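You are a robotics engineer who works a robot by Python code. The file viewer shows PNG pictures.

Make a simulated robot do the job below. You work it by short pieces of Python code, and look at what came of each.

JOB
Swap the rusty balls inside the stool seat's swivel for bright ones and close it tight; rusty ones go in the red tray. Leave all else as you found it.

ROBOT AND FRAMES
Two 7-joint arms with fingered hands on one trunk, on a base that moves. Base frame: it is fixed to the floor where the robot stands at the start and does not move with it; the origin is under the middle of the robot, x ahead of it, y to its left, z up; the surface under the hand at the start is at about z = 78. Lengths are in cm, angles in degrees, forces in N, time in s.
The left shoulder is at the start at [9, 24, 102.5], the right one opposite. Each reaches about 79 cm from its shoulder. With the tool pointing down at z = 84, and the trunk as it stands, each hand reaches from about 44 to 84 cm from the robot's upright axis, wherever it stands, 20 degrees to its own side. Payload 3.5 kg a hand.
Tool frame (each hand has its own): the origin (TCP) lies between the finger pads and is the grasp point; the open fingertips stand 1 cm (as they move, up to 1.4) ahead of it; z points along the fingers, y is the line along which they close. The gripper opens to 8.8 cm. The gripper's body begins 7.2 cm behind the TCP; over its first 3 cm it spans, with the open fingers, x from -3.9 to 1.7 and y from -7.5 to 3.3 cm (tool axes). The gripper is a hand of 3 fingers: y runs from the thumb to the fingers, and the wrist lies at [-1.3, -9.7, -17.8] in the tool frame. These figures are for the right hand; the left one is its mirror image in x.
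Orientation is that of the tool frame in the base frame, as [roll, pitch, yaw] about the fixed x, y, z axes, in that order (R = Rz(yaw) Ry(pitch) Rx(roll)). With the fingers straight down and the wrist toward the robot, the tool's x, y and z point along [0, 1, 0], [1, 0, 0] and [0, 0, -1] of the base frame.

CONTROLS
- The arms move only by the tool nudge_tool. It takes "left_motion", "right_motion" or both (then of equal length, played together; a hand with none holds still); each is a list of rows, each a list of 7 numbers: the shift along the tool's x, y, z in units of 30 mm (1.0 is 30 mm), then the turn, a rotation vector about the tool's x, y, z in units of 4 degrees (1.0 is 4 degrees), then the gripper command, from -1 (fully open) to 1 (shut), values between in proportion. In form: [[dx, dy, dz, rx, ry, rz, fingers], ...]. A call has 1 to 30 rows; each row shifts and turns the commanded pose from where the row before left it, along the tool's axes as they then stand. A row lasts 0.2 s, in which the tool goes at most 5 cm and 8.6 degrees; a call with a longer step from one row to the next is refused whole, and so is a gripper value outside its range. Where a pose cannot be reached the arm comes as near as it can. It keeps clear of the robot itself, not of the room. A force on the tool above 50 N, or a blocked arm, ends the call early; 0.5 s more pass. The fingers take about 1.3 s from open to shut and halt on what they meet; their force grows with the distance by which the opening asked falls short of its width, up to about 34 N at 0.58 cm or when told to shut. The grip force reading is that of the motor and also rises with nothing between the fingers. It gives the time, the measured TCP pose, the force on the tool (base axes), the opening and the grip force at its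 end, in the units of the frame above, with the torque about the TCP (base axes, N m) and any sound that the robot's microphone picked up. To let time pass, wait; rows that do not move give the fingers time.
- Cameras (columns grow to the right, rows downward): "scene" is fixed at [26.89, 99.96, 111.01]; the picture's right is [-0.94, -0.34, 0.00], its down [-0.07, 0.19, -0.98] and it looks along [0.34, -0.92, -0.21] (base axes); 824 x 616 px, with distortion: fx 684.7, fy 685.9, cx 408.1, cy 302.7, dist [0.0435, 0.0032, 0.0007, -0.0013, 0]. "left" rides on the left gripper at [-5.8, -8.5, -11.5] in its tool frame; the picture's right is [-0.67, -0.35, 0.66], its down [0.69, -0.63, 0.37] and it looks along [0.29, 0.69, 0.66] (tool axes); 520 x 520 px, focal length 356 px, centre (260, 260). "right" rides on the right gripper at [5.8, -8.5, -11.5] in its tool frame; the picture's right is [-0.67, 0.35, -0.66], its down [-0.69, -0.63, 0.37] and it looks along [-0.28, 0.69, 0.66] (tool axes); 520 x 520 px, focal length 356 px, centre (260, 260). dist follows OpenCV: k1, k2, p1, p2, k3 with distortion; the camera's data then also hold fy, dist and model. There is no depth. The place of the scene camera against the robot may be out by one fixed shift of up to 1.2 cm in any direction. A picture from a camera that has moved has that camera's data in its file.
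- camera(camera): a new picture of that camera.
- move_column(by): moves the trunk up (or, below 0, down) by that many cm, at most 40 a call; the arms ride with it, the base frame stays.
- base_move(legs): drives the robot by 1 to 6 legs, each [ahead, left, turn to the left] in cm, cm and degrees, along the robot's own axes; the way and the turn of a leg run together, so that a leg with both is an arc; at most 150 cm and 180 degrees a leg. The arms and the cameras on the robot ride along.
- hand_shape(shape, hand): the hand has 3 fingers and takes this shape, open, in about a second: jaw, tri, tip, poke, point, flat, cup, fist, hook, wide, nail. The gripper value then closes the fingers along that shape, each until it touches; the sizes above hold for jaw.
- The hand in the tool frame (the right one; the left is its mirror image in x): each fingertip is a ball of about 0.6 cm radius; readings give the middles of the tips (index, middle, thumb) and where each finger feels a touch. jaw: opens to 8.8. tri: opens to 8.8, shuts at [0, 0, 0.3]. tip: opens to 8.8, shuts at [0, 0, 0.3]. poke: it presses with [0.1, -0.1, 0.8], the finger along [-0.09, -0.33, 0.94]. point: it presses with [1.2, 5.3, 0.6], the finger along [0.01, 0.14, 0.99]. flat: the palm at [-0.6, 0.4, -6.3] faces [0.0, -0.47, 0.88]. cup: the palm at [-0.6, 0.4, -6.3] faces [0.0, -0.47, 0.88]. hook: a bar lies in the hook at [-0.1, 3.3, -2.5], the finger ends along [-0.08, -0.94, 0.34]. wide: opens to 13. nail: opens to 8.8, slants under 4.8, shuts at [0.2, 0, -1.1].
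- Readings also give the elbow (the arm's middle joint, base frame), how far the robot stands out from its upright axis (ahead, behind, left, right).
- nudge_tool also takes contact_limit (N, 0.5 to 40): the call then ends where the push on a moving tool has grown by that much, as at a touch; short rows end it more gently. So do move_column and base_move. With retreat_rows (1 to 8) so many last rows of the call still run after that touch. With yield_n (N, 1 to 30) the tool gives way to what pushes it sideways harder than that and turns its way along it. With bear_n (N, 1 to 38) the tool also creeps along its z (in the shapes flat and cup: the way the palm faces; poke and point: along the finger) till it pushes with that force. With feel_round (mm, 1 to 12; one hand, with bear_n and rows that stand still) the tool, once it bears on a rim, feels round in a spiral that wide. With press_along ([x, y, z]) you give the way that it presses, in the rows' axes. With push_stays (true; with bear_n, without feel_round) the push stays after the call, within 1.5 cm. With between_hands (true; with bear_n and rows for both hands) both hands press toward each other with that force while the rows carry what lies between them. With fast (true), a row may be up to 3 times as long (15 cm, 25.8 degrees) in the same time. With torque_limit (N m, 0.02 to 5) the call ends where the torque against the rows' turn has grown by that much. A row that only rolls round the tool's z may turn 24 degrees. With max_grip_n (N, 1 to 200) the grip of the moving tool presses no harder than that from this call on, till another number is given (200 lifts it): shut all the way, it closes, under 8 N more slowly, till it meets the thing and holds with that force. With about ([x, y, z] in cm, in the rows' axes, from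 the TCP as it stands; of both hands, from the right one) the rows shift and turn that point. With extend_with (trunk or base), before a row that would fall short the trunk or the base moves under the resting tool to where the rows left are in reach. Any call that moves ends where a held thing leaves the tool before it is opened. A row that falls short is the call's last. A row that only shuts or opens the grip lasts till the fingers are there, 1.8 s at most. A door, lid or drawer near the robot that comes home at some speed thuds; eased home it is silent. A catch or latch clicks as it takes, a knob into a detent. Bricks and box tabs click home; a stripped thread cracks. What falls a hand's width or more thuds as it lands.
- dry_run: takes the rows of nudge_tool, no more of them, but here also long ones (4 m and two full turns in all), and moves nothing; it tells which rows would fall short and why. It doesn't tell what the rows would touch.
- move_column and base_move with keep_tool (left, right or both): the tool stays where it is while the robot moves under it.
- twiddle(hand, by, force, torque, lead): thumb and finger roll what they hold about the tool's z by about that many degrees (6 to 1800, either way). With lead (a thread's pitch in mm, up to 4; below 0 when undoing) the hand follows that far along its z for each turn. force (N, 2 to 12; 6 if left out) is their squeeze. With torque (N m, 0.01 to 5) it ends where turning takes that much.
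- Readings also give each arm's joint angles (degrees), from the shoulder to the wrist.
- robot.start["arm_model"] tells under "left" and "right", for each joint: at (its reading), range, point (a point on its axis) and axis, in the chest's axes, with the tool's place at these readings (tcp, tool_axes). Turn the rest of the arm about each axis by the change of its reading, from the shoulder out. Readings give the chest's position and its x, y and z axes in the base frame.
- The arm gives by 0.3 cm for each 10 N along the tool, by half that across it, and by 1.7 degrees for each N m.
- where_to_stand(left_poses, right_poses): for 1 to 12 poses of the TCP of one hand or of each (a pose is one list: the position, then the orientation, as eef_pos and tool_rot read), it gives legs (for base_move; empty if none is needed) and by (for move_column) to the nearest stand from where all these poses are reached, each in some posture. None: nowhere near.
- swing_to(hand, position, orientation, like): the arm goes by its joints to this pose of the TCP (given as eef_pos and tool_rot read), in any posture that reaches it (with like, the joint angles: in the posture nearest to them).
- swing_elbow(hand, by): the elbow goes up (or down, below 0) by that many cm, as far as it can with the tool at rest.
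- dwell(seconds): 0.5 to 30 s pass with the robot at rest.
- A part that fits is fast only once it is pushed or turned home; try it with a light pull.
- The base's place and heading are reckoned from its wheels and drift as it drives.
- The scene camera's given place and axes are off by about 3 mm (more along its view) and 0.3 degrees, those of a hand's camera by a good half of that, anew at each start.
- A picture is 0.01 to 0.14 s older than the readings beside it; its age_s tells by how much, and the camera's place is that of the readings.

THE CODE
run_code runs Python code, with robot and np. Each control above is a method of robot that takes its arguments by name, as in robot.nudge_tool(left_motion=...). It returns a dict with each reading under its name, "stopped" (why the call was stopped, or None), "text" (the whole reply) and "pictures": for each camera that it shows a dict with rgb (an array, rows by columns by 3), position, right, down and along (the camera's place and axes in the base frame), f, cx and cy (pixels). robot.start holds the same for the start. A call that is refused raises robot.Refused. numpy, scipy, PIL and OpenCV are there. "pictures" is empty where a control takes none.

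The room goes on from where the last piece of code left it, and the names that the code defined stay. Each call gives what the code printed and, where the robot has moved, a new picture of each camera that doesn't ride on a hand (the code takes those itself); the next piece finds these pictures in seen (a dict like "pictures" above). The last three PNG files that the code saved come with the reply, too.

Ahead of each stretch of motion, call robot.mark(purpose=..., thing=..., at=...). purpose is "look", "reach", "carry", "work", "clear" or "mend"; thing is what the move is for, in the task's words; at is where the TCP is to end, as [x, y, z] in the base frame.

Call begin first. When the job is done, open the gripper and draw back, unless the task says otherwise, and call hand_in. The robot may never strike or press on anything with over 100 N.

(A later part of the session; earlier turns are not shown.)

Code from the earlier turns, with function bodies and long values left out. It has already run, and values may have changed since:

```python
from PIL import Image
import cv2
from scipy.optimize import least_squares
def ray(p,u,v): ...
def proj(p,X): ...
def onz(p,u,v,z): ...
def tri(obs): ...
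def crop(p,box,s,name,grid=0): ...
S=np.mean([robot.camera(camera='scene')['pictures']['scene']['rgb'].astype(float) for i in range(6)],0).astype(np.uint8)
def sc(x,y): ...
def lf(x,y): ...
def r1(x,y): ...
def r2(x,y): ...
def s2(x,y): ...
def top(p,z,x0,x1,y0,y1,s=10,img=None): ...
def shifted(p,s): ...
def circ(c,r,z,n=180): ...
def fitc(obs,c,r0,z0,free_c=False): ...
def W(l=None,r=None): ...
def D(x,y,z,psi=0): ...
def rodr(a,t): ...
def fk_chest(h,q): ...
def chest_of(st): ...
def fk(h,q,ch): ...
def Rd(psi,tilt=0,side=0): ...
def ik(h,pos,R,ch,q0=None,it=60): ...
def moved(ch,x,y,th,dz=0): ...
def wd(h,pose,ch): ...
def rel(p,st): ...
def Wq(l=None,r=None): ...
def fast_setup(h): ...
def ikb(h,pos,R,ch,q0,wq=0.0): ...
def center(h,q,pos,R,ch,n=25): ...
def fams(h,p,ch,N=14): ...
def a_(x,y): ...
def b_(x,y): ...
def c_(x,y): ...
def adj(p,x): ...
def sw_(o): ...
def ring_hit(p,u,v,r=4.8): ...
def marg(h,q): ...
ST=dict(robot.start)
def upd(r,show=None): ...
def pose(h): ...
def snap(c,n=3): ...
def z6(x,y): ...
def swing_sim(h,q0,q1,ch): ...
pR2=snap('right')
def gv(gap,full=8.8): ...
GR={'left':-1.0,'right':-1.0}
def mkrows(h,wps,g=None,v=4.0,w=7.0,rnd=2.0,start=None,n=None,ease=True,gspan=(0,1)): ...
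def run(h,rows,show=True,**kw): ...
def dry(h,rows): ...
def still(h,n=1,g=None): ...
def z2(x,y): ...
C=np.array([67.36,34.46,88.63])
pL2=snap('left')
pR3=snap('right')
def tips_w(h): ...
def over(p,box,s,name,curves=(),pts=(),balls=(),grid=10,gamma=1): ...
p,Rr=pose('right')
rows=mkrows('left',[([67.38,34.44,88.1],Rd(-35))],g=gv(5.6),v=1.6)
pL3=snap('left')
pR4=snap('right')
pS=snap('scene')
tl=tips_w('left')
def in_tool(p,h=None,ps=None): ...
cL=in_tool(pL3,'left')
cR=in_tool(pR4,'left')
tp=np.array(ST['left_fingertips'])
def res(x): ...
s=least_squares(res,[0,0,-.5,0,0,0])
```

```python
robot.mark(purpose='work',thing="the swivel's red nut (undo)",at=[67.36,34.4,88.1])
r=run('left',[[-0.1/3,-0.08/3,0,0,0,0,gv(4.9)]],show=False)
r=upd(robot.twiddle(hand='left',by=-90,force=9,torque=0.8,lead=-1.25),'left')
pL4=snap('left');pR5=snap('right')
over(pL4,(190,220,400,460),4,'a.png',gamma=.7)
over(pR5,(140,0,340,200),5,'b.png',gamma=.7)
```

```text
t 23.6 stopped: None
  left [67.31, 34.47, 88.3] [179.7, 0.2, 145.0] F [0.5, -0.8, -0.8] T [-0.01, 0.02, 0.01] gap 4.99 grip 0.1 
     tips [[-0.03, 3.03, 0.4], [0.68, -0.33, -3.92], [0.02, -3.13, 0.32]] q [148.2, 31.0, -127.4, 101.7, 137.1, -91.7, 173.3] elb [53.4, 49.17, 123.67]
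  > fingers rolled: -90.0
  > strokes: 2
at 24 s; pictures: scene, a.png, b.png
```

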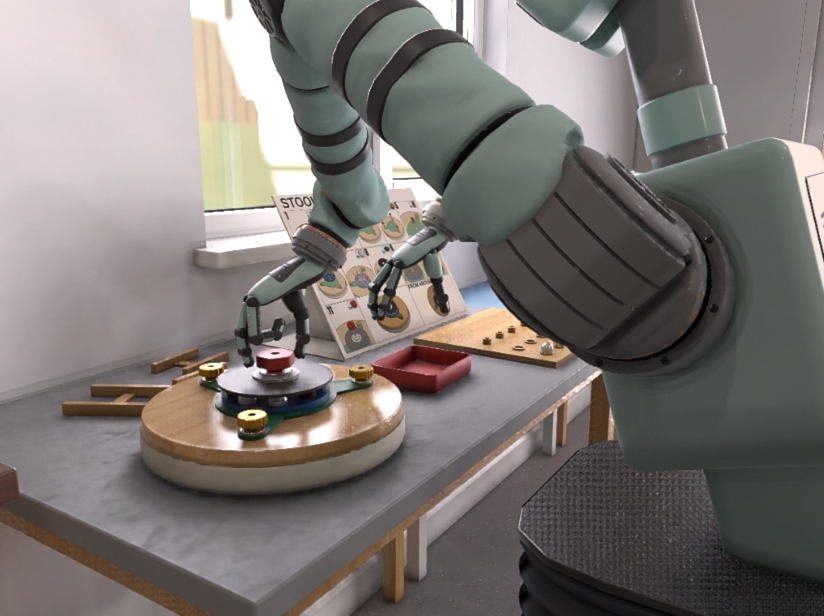

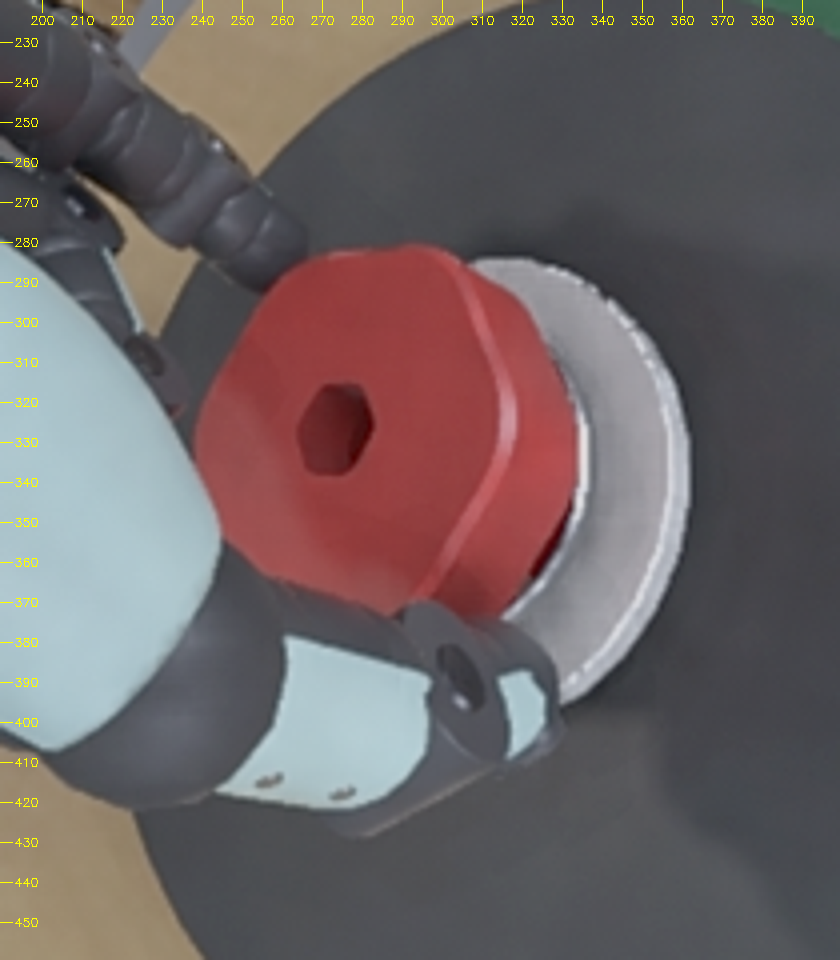

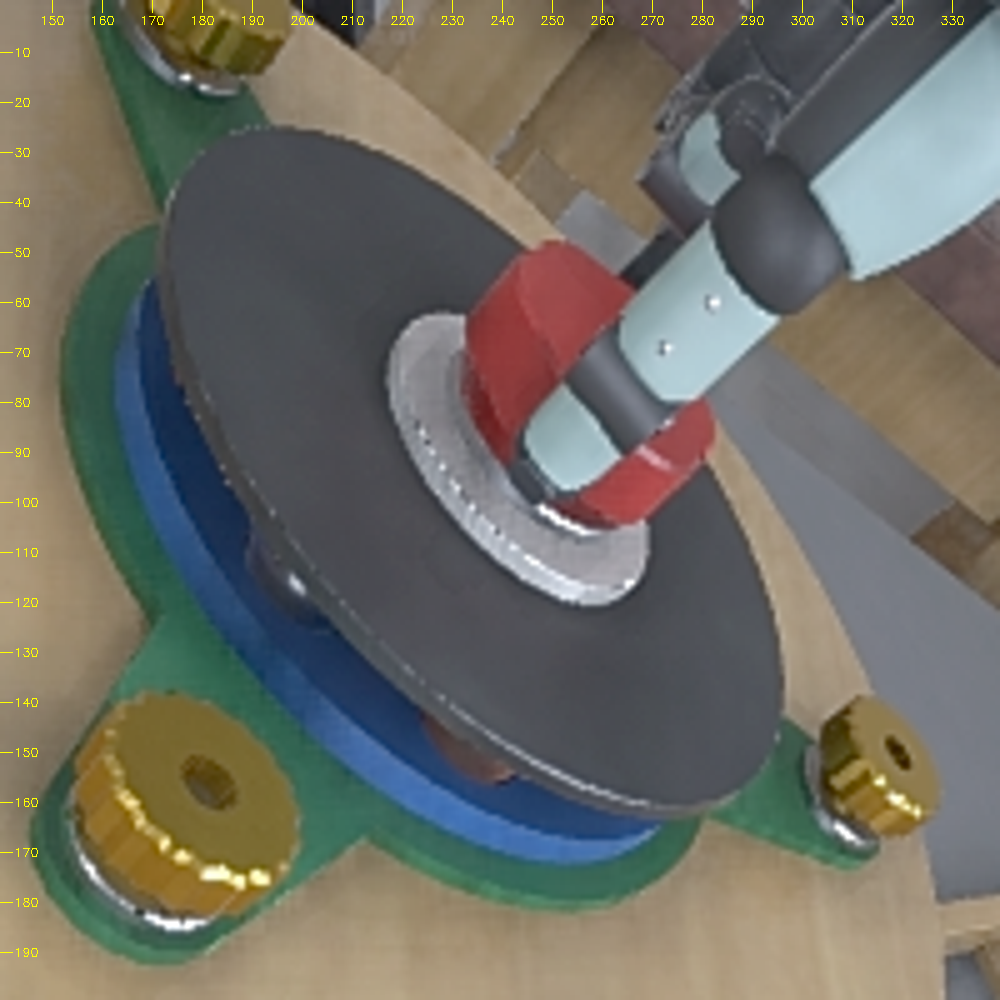

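```python
pS1=snap('scene')
r=upd(robot.twiddle(hand='left',by=-720,force=6,lead=-1.25),'left')
pL5=snap('left');pR6=snap('right');pS2=snap('scene')
over(pL5,(190,220,400,460),4,'a.png',gamma=.7)
over(pR6,(140,0,340,200),5,'b.png',gamma=.7)
Image.fromarray(np.hstack([crop(pS,(235,325,320,400),8,None,10) if 0 else crop(S,(235,325,320,400),7,None,10),crop(pS1,(235,325,320,400),7,None,10),crop(pS2,(235,325,320,400),7,None,10)])).save('c.png')
```

```text
t 86.4 stopped: None
  left [67.35, 34.39, 88.64] [-179.8, 1.2, 36.8] F [0.2, -0.4, 0.0] T [0.0, -0.03, 0.03] gap 4.96 grip 0.0 
     tips [[0.15, 2.98, 0.43], [0.68, -0.33, -3.97], [0.02, -3.13, 0.32]] q [122.6, 70.0, -101.9, 120.4, 90.8, -46.5, 57.7] elb [56.42, 70.01, 115.56]
  > fingers rolled: -433.0
  > strokes: 7
at 86 s; pictures: scene, a.png, b.png, c.png
```

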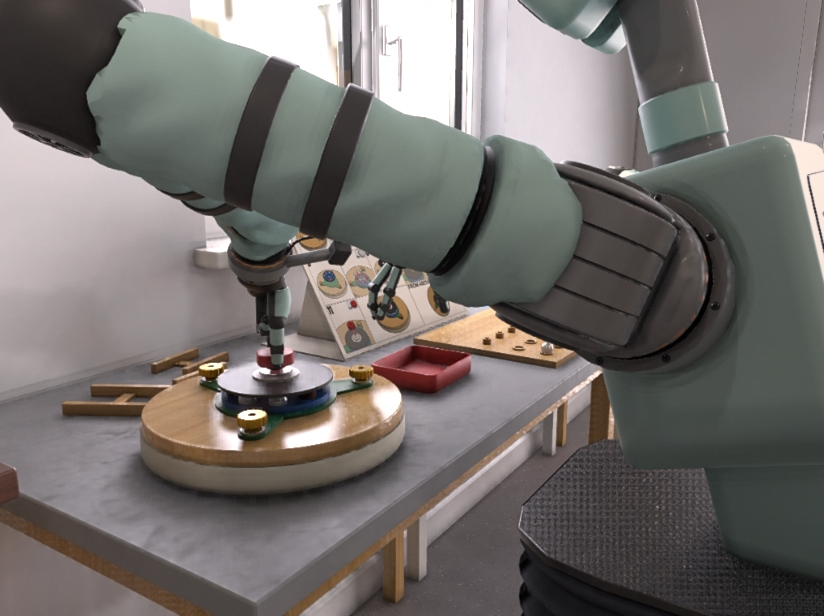

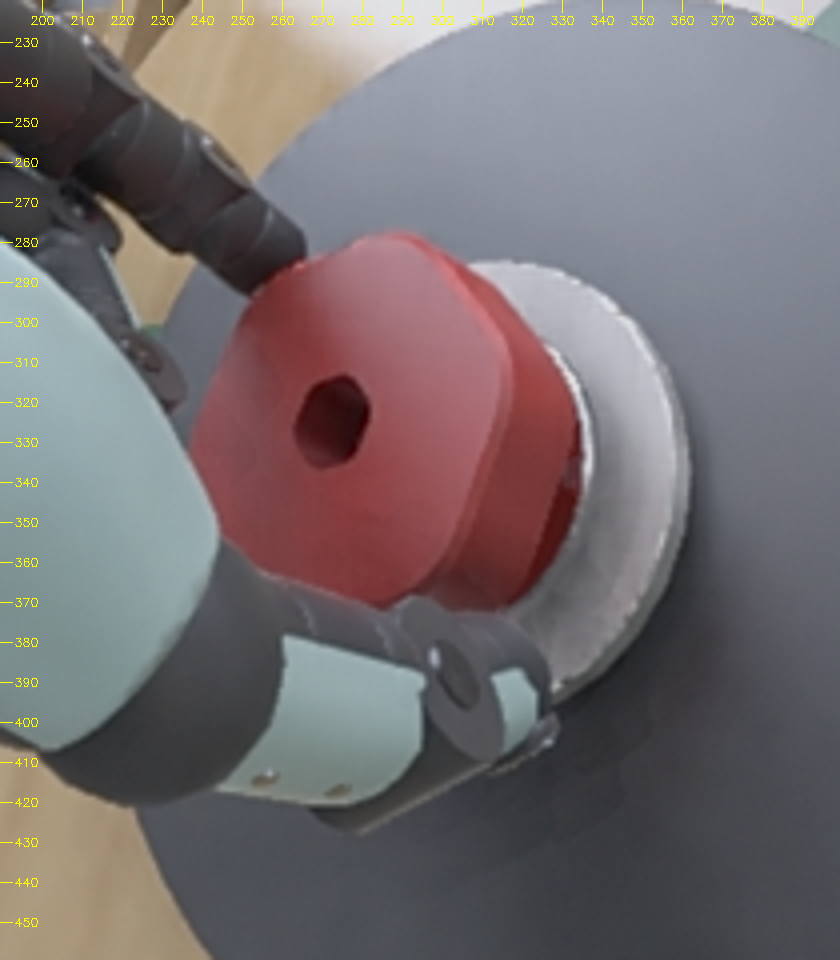

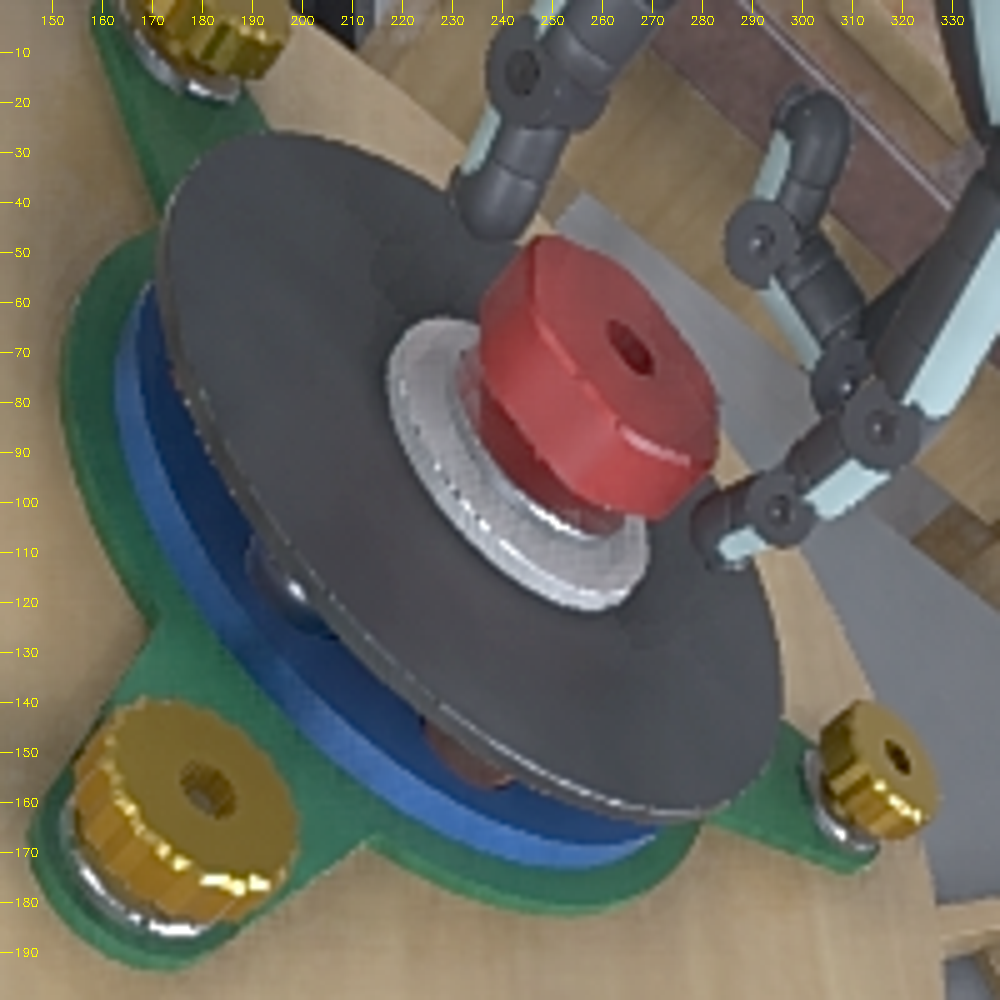

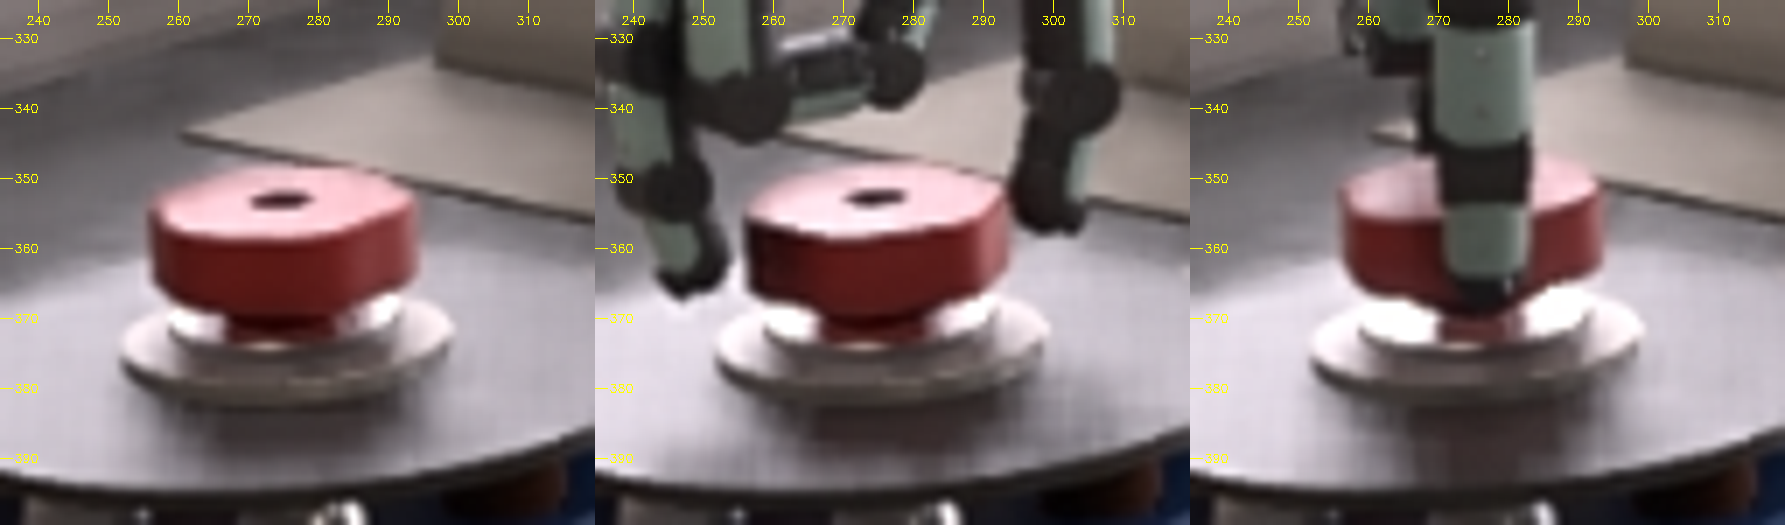

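```python
CT={'left':dict(cL)}
def ctool(h,p):
    q=dict(CT[h]);q['rgb']=p['rgb'];return q
def tooltop(h,p,z,half=3,s=100,gamma=.7,c0=(0,0)):
    c=ctool(h,p);xs=np.arange(-half,half,1/s)
    X,Y=np.meshgrid(c0[0]-xs,c0[1]-xs)   # picture up = +y tool, picture left = +x tool
    uv=proj(c,np.stack([X.ravel(),Y.ravel(),np.full(X.size,z)],1)).astype(np.float32)
    a=cv2.remap((255*(p['rgb']/255.)**gamma).astype(np.uint8),uv[:,0].reshape(X.shape),uv[:,1].reshape(X.shape),cv2.INTER_CUBIC)
    m=int(half*s);cv2.line(a,(m,0),(m,2*m),(0,255,0),1);cv2.line(a,(0,m),(2*m,m),(0,255,0),1)
    return a
Image.fromarray(np.hstack([tooltop('left',pL3,-.4),tooltop('left',pL4,-.35),tooltop('left',pL5,-.4)])).save('a.png')
# rise of the nut in the right camera, relative to the thumb nuts
def reg(pa,pb,box):
    A=cv2.cvtColor(pa['rgb'],cv2.COLOR_RGB2GRAY).astype(np.float32);B=cv2.cvtColor(pb['rgb'],cv2.COLOR_RGB2GRAY).astype(np.float32)
    m=np.zeros(A.shape,np.uint8);m[box[1]:box[3],box[0]:box[2]]=255
    Wm=np.eye(2,3,dtype=np.float32)
    cc,Wm=cv2.findTransformECC(A[box[1]:box[3],box[0]:box[2]],B[box[1]:box[3],box[0]:box[2]],Wm,cv2.MOTION_TRANSLATION,(3,100,1e-5),None,3)
    return Wm[:,2],round(cc,3)
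print(reg(pR2,pR6,(150,135,205,190)),reg(pR2,pR6,(298,135,332,175)))
print('hole',z2(746,431),(140+631/5-.5,347/5-.5),'per cm up',proj(pR2,C+[0,0,1])-proj(pR2,C))
```

```text
(array([ 0.09, -0.18], dtype=float32), 0.941) (array([-0.18, -0.08], dtype=float32), 0.979)
hole (263.8333333333333, 71.33333333333333) (265.7, 68.9) per cm up [[ 8.4  -9.11]]
at 86 s; pictures: a.png
```

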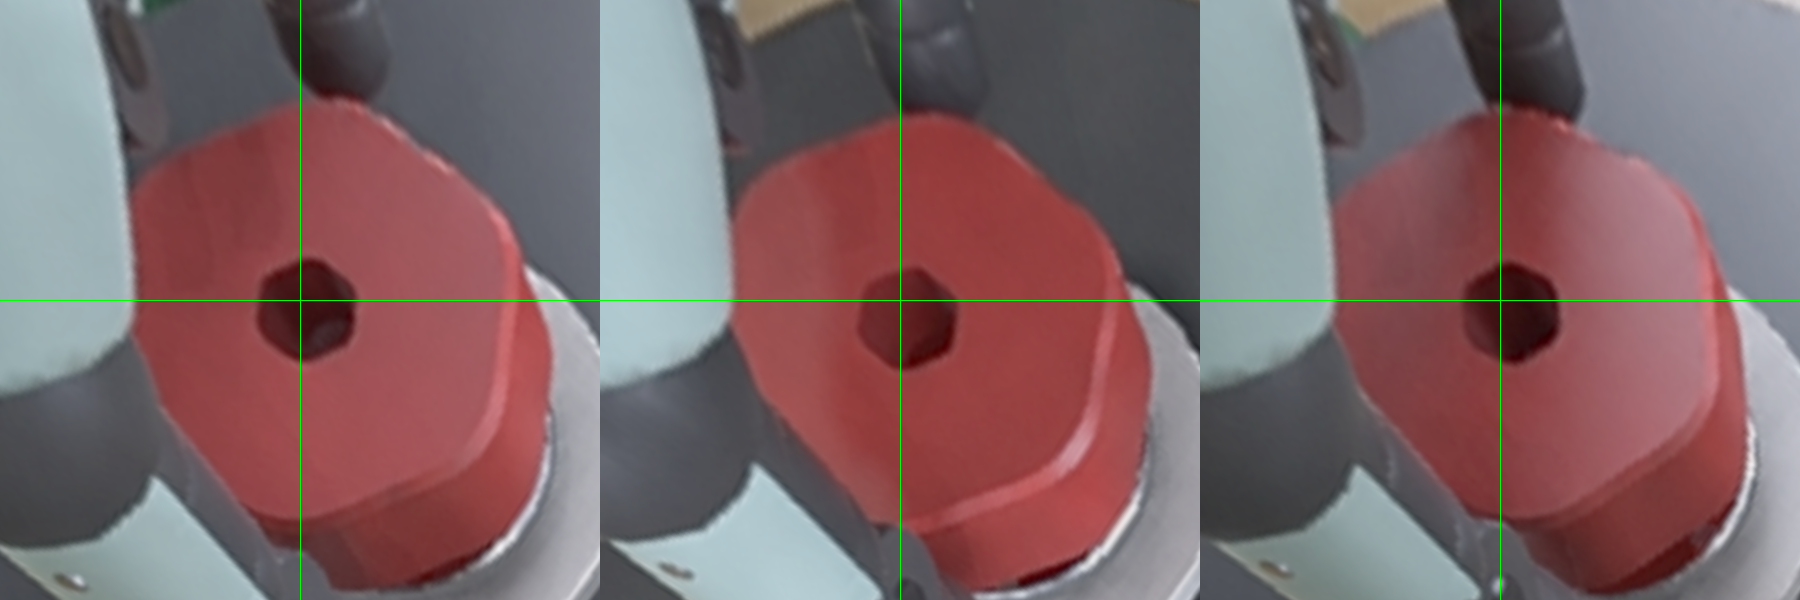

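```python
def nutfit(pl_uv,pr_,hole,thumb,index,middle):
    cR=in_tool(pr_,'left');tp=np.array(ST['left_fingertips'])
    def res(x):
        N=x[:3];c=shifted(cR,x[3:6])
        r=[(proj(cL,N)[0]-pl_uv)/1.0,(proj(c,N)[0]-hole)/.4,x[3:6]/.15]
        for k,uv in((2,thumb),(0,index),(1,middle)):
            if uv is not None: r.append((proj(c,tp[k])[0]-uv)/.7)
        return np.concatenate(r)
    s=least_squares(res,[0,0,-.5,0,0,0]);print(s.x,s.fun);return s.x[:3]
N=nutfit([190+333/4-.5,220+421/4-.5],pR6,[265.7,68.9],[238.9,40.1],[284.7,104.9],[301.9,24.5])
p,Rr=pose('left');print(p+Rr@N)
def roll(h,deg,dz=0,g=None,step=20):
    n=int(np.ceil(abs(deg)/step))+1
    wgt=np.ones(n);wgt[0]=wgt[-1]=.5;wgt/=wgt.sum()
    return [[0,0,float(dz*w_/3),0,0,float(deg*w_/4),GR[h] if g is None else g] for w_ in wgt]
tgt=p+Rr@N;tgt[2]=p[2]+Rr[2]@N-0.35
rowsA=mkrows('left',[(tgt+Rd(-85.7)@[-0.04,0.05,0],Rd(-85.7))],g=gv(5.0),w=8)
print(tgt,len(rowsA))
dry('left',rowsA+roll('left',-120))
```

```text
[-0.02  0.02 -0.13  0.04 -0.01 -0.04] [ 1.04  0.39  0.84  0.01  0.26 -0.07 -0.25 -0.97 -2.6  -0.98 -0.36  0.51
  2.65]
[67.35 34.36 88.77]
[67.35 34.36 88.42] 6
DRY 13 every row is in reach
left fingertips at the last pose, as now bent (base frame): [[69.8, 36.0, 88.0], [66.7, 34.7, 92.4], [64.8, 32.5, 88.1]]
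at 86 s; pictures: scene
```

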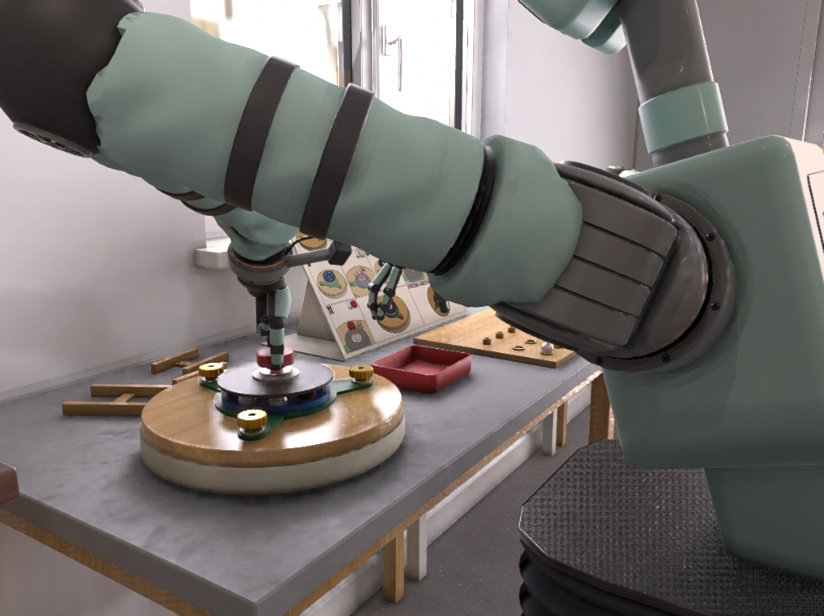

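```python
robot.mark(purpose='work',thing="the swivel's red nut (undo)",at=[67.35,34.36,88.5])
r=run('left',rowsA)
r=run('left',still('left',1,1.0)+roll('left',-120,dz=-0.15,g=1.0,step=15)+still('left',2,1.0),max_grip_n=8)
print(r['text'])
pL6=snap('left');pR7=snap('right');pS3=snap('scene')
Image.fromarray(np.hstack([tooltop('left',pL6,-.35),crop(pR7,(210,20,310,120),6,None,10),crop(pS3,(235,320,321,406),7,None,10)[:600]])).save('a.png')
```

```text
t 87.9 stopped: None
  left [67.48, 34.33, 88.43] [180.0, 0.2, 4.4] F [0.4, -1.4, -0.4] T [0.03, -0.01, 0.0] gap 5.02 grip 0.0 
     tips [[0.06, 2.98, 0.39], [0.68, -0.33, -3.97], [0.02, -3.13, 0.32]] q [111.5, 69.8, -90.3, 110.0, 124.9, -48.8, -3.6] elb [57.35, 70.76, 111.68]
  > left joints allow a turn about the tool's z of: [70.0, -160.0]
t 90.8 stopped: None
  left [67.37, 34.37, 88.57] [179.7, 0.2, 124.0] F [0.6, 1.2, -1.6] T [0.0, -0.01, -0.06] gap 3.49 grip 8.5 
     tips [[0.0, 2.48, 0.44], [0.68, -0.21, -5.0], [0.02, -2.55, 0.27]] q [143.7, 39.5, -119.9, 110.7, 118.9, -90.5, 164.3] elb [55.32, 53.53, 123.03]
  > left_touch: [[0.06, 2.07, 0.29], -, [0.01, -2.17, 0.17]]
  > left joints allow a turn about the tool's z of: [190.0, -40.0]
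time: 90.8
left_eef_pos: [67.37, 34.37, 88.57]
left_tool_rot: [179.7, 0.2, 124.0]
left_wrist_force: [0.6, 1.2, -1.6]
left_mean force: [0.16, 1.8, -2.21]
left_ft_torque: [0.0, -0.01, -0.06]
left_finger_gap: 3.49
left_grasp_force: 8.5
left_shape: tip
left_fingertips: [[0.0, 2.48, 0.44], [0.68, -0.21, -5.0], [0.02, -2.55, 0.27]]
left_touch: [[0.06, 2.07, 0.29], -, [0.01, -2.17, 0.17]]
left_joint angles: [143.7, 39.5, -119.9, 110.7, 118.9, -90.5, 164.3]
left_elbow: [55.32, 53.53, 123.03]
right_eef_pos: [57.92, 13.94, 89.91]
right_tool_rot: [179.8, -0.1, 135.0]
right_wrist_force: [0.4, -0.3, 0.7]
right_mean force: [-0.47, -0.03, 0.2]
right_ft_torque: [0.0, 0.01, 0.0]
right_finger_gap: 8.8
right_grasp_force: 0.2
right_shape: jaw
right_fingertips: [[0.41, 4.93, 0.18], [-0.94, 5.08, 0.37], [-0.02, -4.99, 0.12]]
right_joint angles: [82.7, 76.9, -52.0, 126.8, 107.7, -69.3, 32.7]
right_elbow: [33.69, -15.88, 104.94]
left joints allow a turn about the tool's z of: [190.0, -40.0]
trunk travel left (down, up): [-12.0, 33.4]
robot x, y, heading: [14.23, 37.06, -12.9]
stands out: [55.9, 23.8, 31.9, 53.7]
chest position: [20.46, 35.57, 103.33]
chest axes: [[0.9326, -0.2113, -0.2927], [0.2211, 0.9752, 0.0004], [0.2854, -0.0651, 0.9562]]
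at 91 s; pictures: scene, a.png
```

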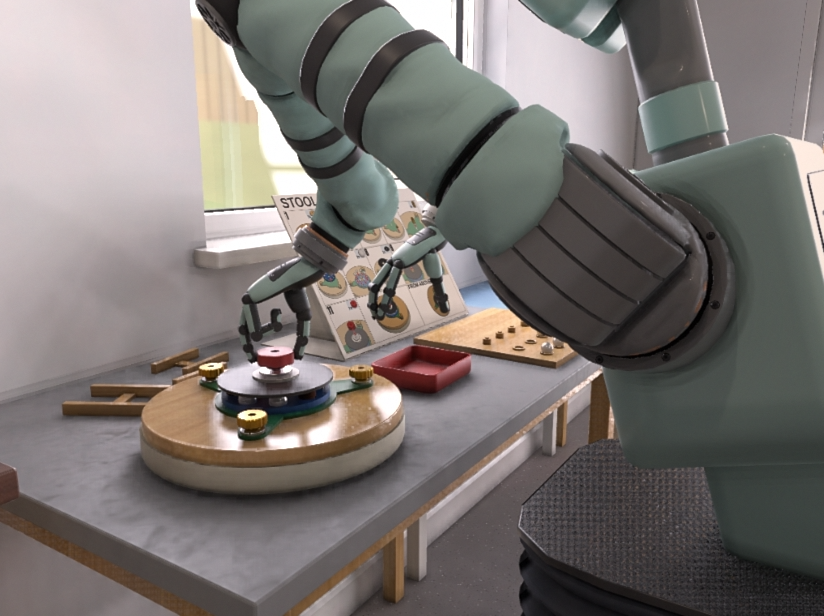

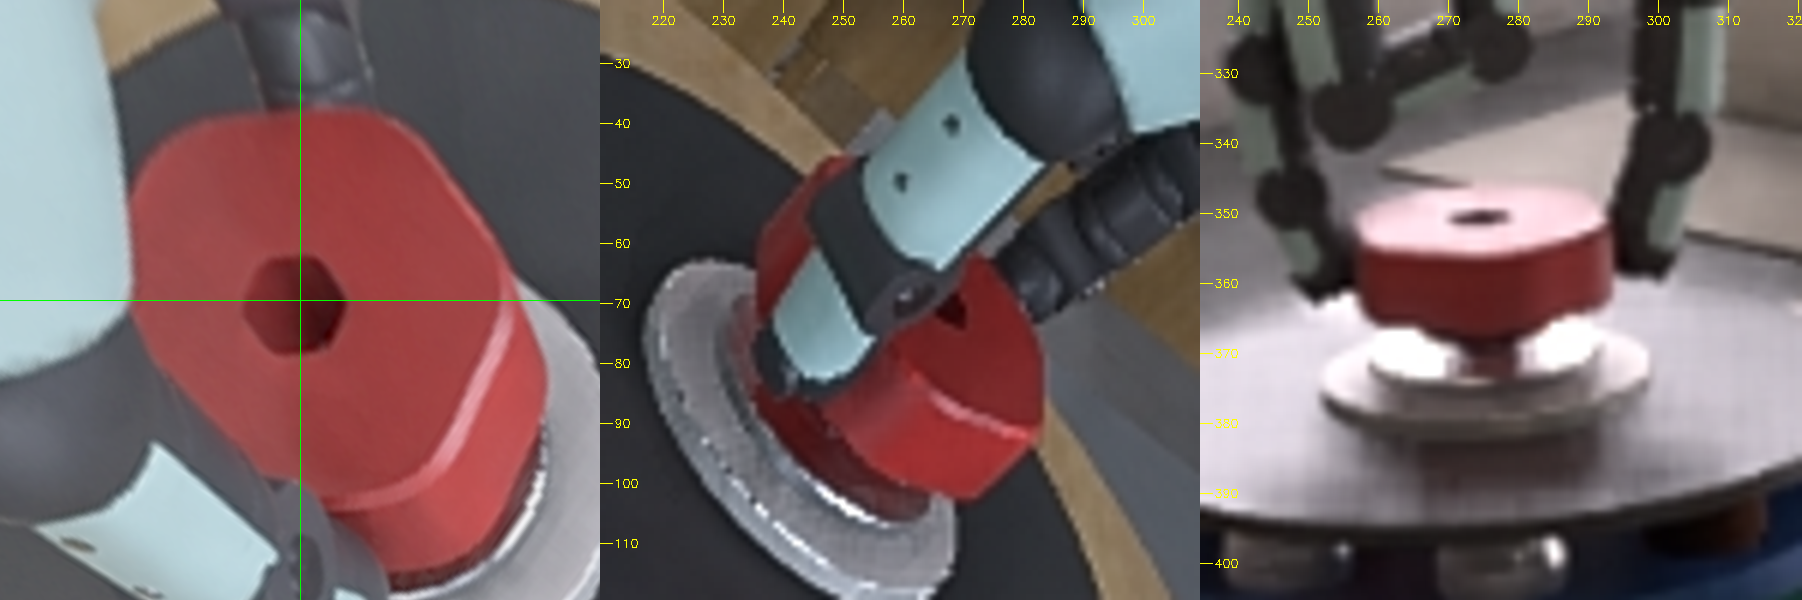

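```python
turned=523+120
def undo_stroke(lead=0.045,pull=0.10):
    go=gv(5.4)
    rows=still('left',1,go)+roll('left',120,dz=pull,g=go,step=20)+still('left',1,1.0)+roll('left',-120,dz=-(pull+lead),g=1.0,step=17.5)+still('left',3,1.0)
    r=run('left',rows,show=False,max_grip_n=8)
    print(r['time'],r['stopped'],r['left_eef_pos'],r['left_tool_rot'],'F',r.get('left_mean force'),'gap',r['left_finger_gap'],r['left_ft_torque'],r['left_joint angles'],r.get('sound'))
    return r
for k in range(3):
    r=undo_stroke();turned+=120
    if r['stopped'] or r['left_mean force'][2]>-0.9: break
print(turned)
def look3():
    global pLx,pRx,pSx
    pLx=snap('left');pRx=snap('right');pSx=snap('scene')
    Image.fromarray(np.hstack([tooltop('left',pLx,-.35),crop(pRx,(210,20,310,120),6,None,10),crop(pSx,(235,320,321,406),7,None,10)[:600]])).save('a.png')
look3()
```

```text
97.1 None [67.36, 34.34, 88.61] [179.9, 0.1, 124.1] F [0.17, 0.91, -0.08] gap 3.49 [-0.01, -0.01, -0.03] [145.5, 39.1, -121.2, 110.7, 119.8, -89.1, 163.1] None
763
at 97 s; pictures: scene, a.png
```

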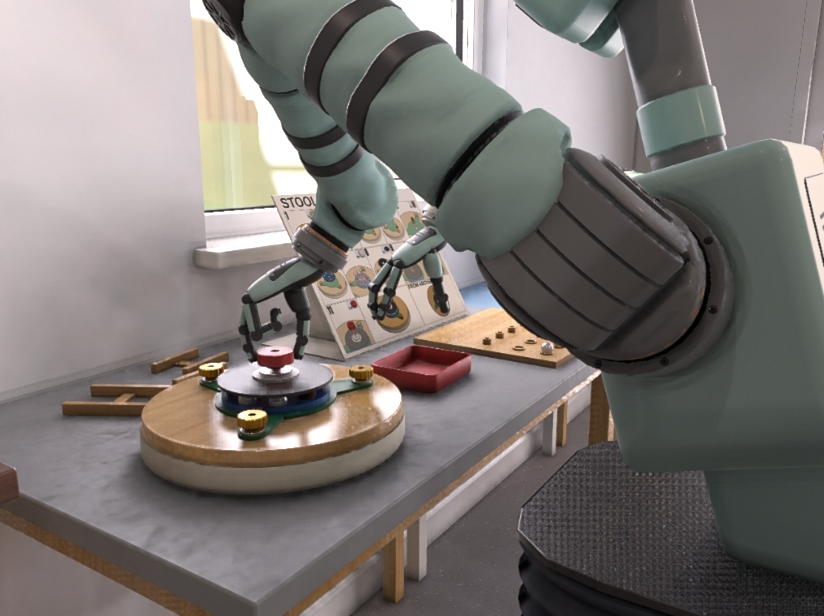

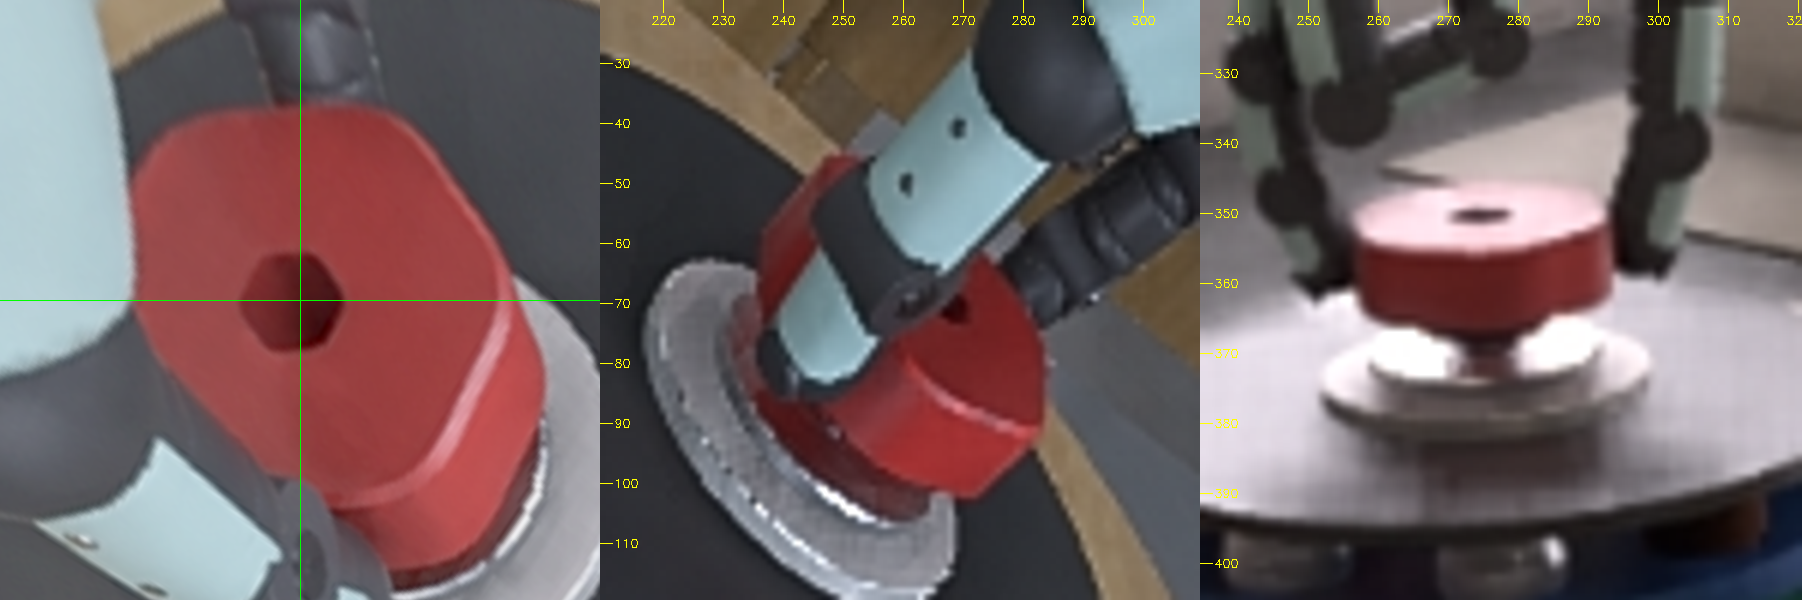

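```python
robot.mark(purpose='work',thing="the swivel's red nut (lift off)",at=[67.36,34.36,89.1])
r=run('left',[[0,0,-0.15/3,0,0,0,1.0]]*3+still('left',3),contact_limit=3)
print(r.get('left_mean force'))
look3()
```

```text
t 98.3 stopped: stopped in row 4 (left hand): the force on the tool changed by as much as was asked; the commanded pose now lies on the row's line, as far along as the tool got
  left [67.41, 34.33, 88.58] [180.0, 0.1, 124.0] F [1.2, 1.6, -1.3] T [-0.03, 0.02, -0.07] gap 3.46 grip 7.5 
     tips [[-0.08, 2.44, 0.47], [0.68, -0.21, -5.0], [-0.1, -2.42, 0.32]] q [145.6, 39.2, -121.2, 110.7, 119.9, -89.1, 163.0] elb [54.54, 53.15, 123.57]
  > left_touch: [[0.1, 2.08, 0.39], -, [-0.08, -2.14, 0.24]]
  > left joints allow a turn about the tool's z of: [180.0, -40.0]
  > stopped in row 4 (left hand): the force on the tool changed by as much as was asked; the commanded pose now lies on the row's line, as far along as the tool got
None
at 98 s; pictures: scene, a.png
```

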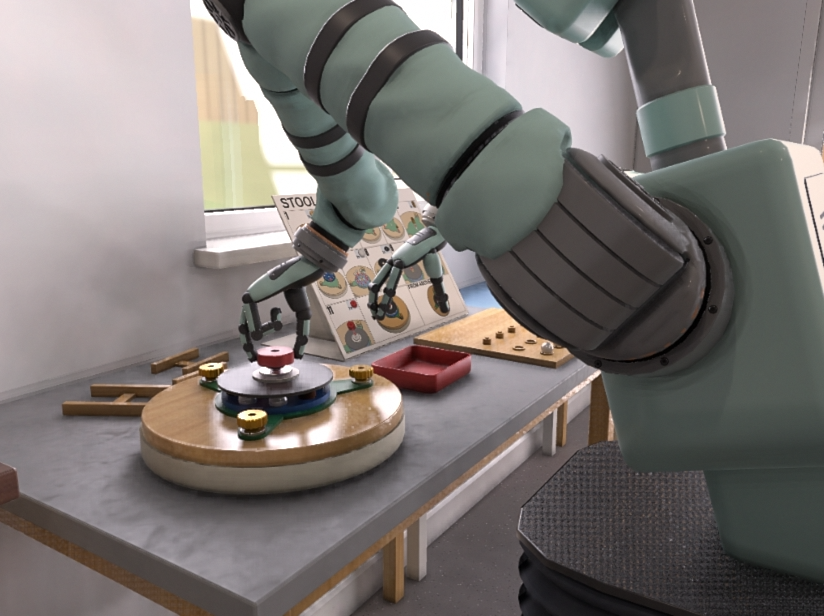

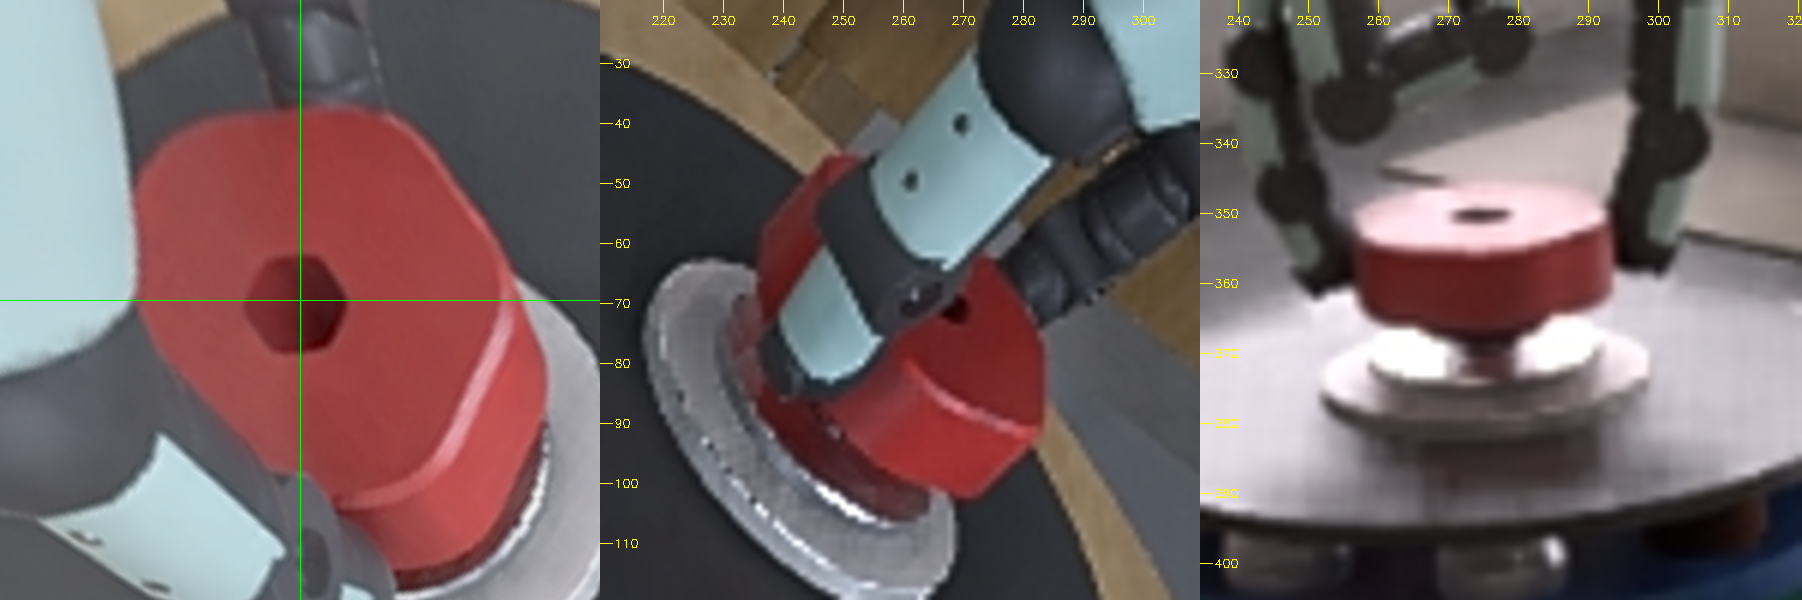

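```python
robot.mark(purpose='work',thing="the swivel's red nut (undo)",at=[67.36,34.36,88.9])
def undo_stroke(back,lead=0.045,pull=0.24):
    go=gv(5.4)
    rows=still('left',1,go)+roll('left',120,dz=back,g=go,step=20)+still('left',1,1.0)+roll('left',-120,dz=-(pull+lead),g=1.0,step=17.5)+still('left',3,1.0)
    r=run('left',rows,show=False,max_grip_n=8)
    print(r['time'],r['stopped'],r['left_eef_pos'],r['left_tool_rot'],'F',r.get('left_mean force'),'gap',r['left_finger_gap'],r['left_ft_torque'],r['left_joint angles'],r.get('sound'))
    return r
back=0.12
for k in range(3):
    r=undo_stroke(back);turned+=120;back=0.24
    if r['stopped'] or r['left_mean force'][2]>-0.9: break
print(turned);look3()
```

```text
104.8 None [67.45, 34.24, 88.68] [179.9, 0.0, 123.8] F [0.39, 1.04, -2.87] gap 3.66 [0.01, -0.03, -0.03] [147.1, 38.4, -122.7, 110.6, 120.3, -87.3, 161.7] None
110.8 None [67.43, 34.29, 88.71] [180.0, 0.2, 124.0] F [-0.96, 1.35, -4.52] gap 3.57 [0.03, -0.01, -0.05] [148.5, 38.0, -124.1, 110.8, 120.6, -85.4, 161.2] None
117.9 None [67.47, 34.43, 88.7] [179.8, 0.2, 123.7] F [1.42, 0.84, -3.25] gap 3.55 [0.01, -0.05, -0.06] [150.2, 37.0, -126.2, 111.0, 120.5, -82.9, 160.0] None
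1123
at 118 s; pictures: scene, a.png
```

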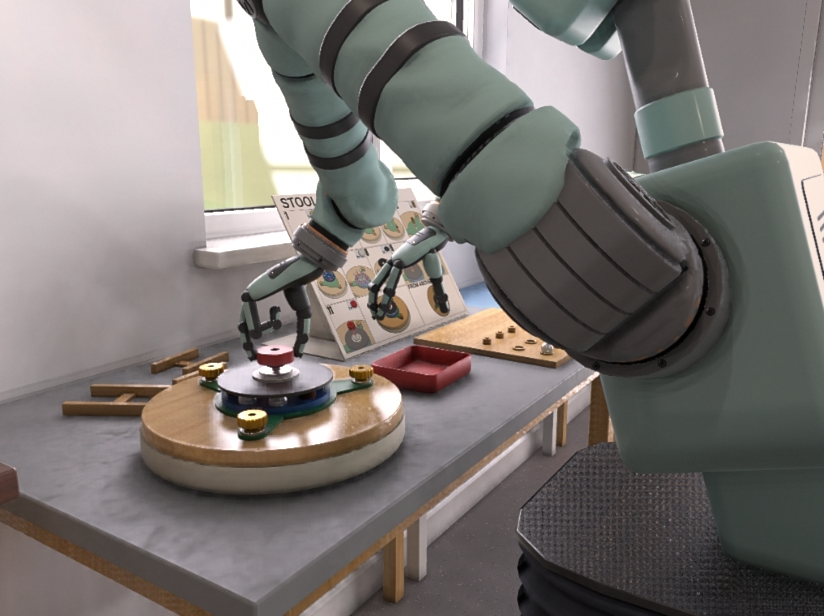

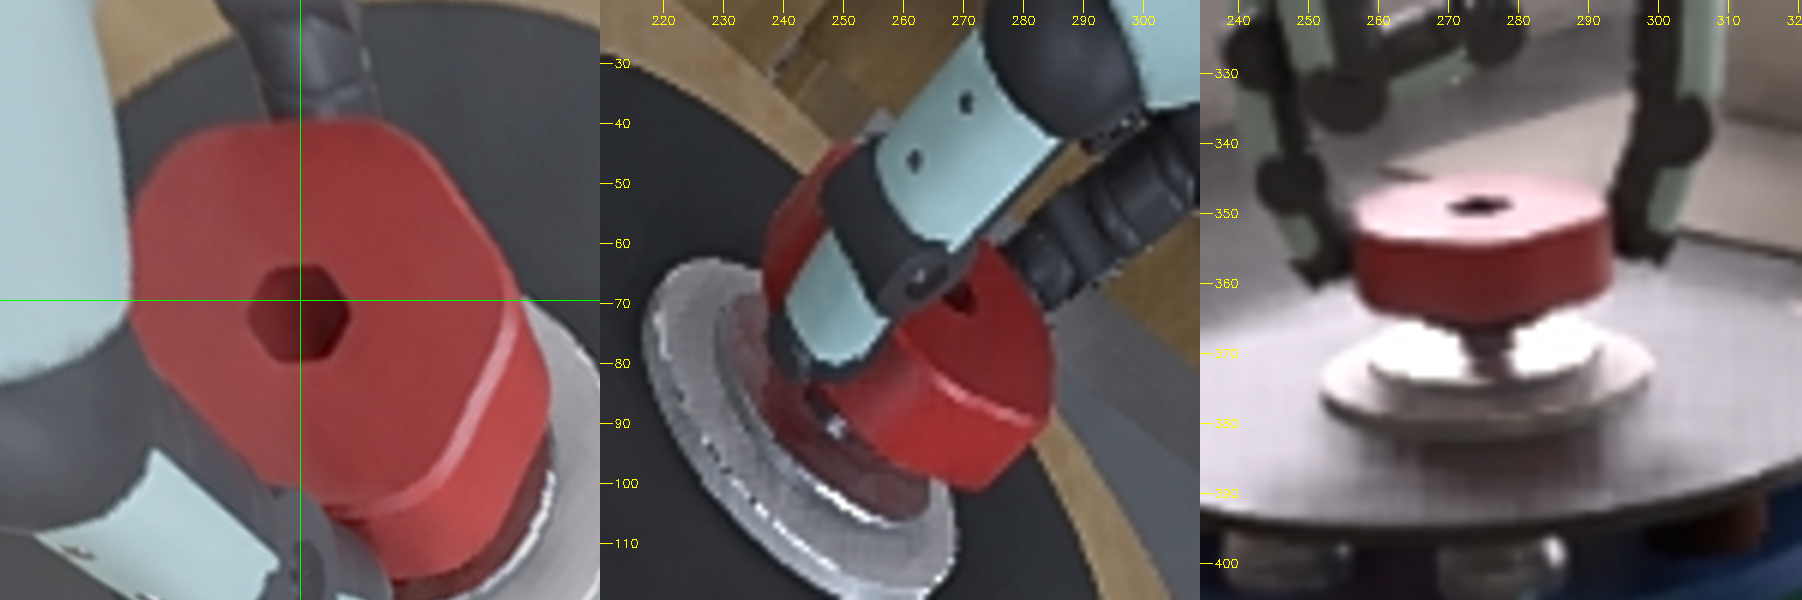

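```python
for k in range(6):
    r=undo_stroke(0.24,lead=0.05);turned+=120
    if r['stopped'] or r['left_mean force'][2]>-0.9: break
print(turned,ST['chest position'],ST['robot x, y, heading'],ST['trunk travel left (down, up)']);look3()
```

```text
124.2 None [67.44, 34.26, 88.78] [-179.9, 0.1, 124.0] F [-0.61, 1.15, -2.42] gap 3.7 [0.01, 0.01, -0.06] [150.0, 37.3, -125.5, 110.8, 121.2, -83.8, 160.2] None
130.1 None [67.55, 34.25, 88.86] [-179.9, 0.0, 123.8] F [0.15, 1.01, -4.34] gap 3.56 [0.0, -0.01, -0.01] [151.4, 36.3, -127.4, 110.7, 121.6, -81.5, 158.6] None
137.2 None [67.3, 34.21, 88.98] [179.7, 0.1, 123.8] F [0.7, 0.13, -0.4] gap 3.62 [-0.01, -0.02, 0.0] [150.9, 36.5, -126.7, 110.8, 121.2, -82.4, 159.5] None
1483 [20.68, 35.57, 102.9] [14.23, 37.06, -12.9] [-11.7, 33.8]
at 137 s; pictures: scene, a.png
```

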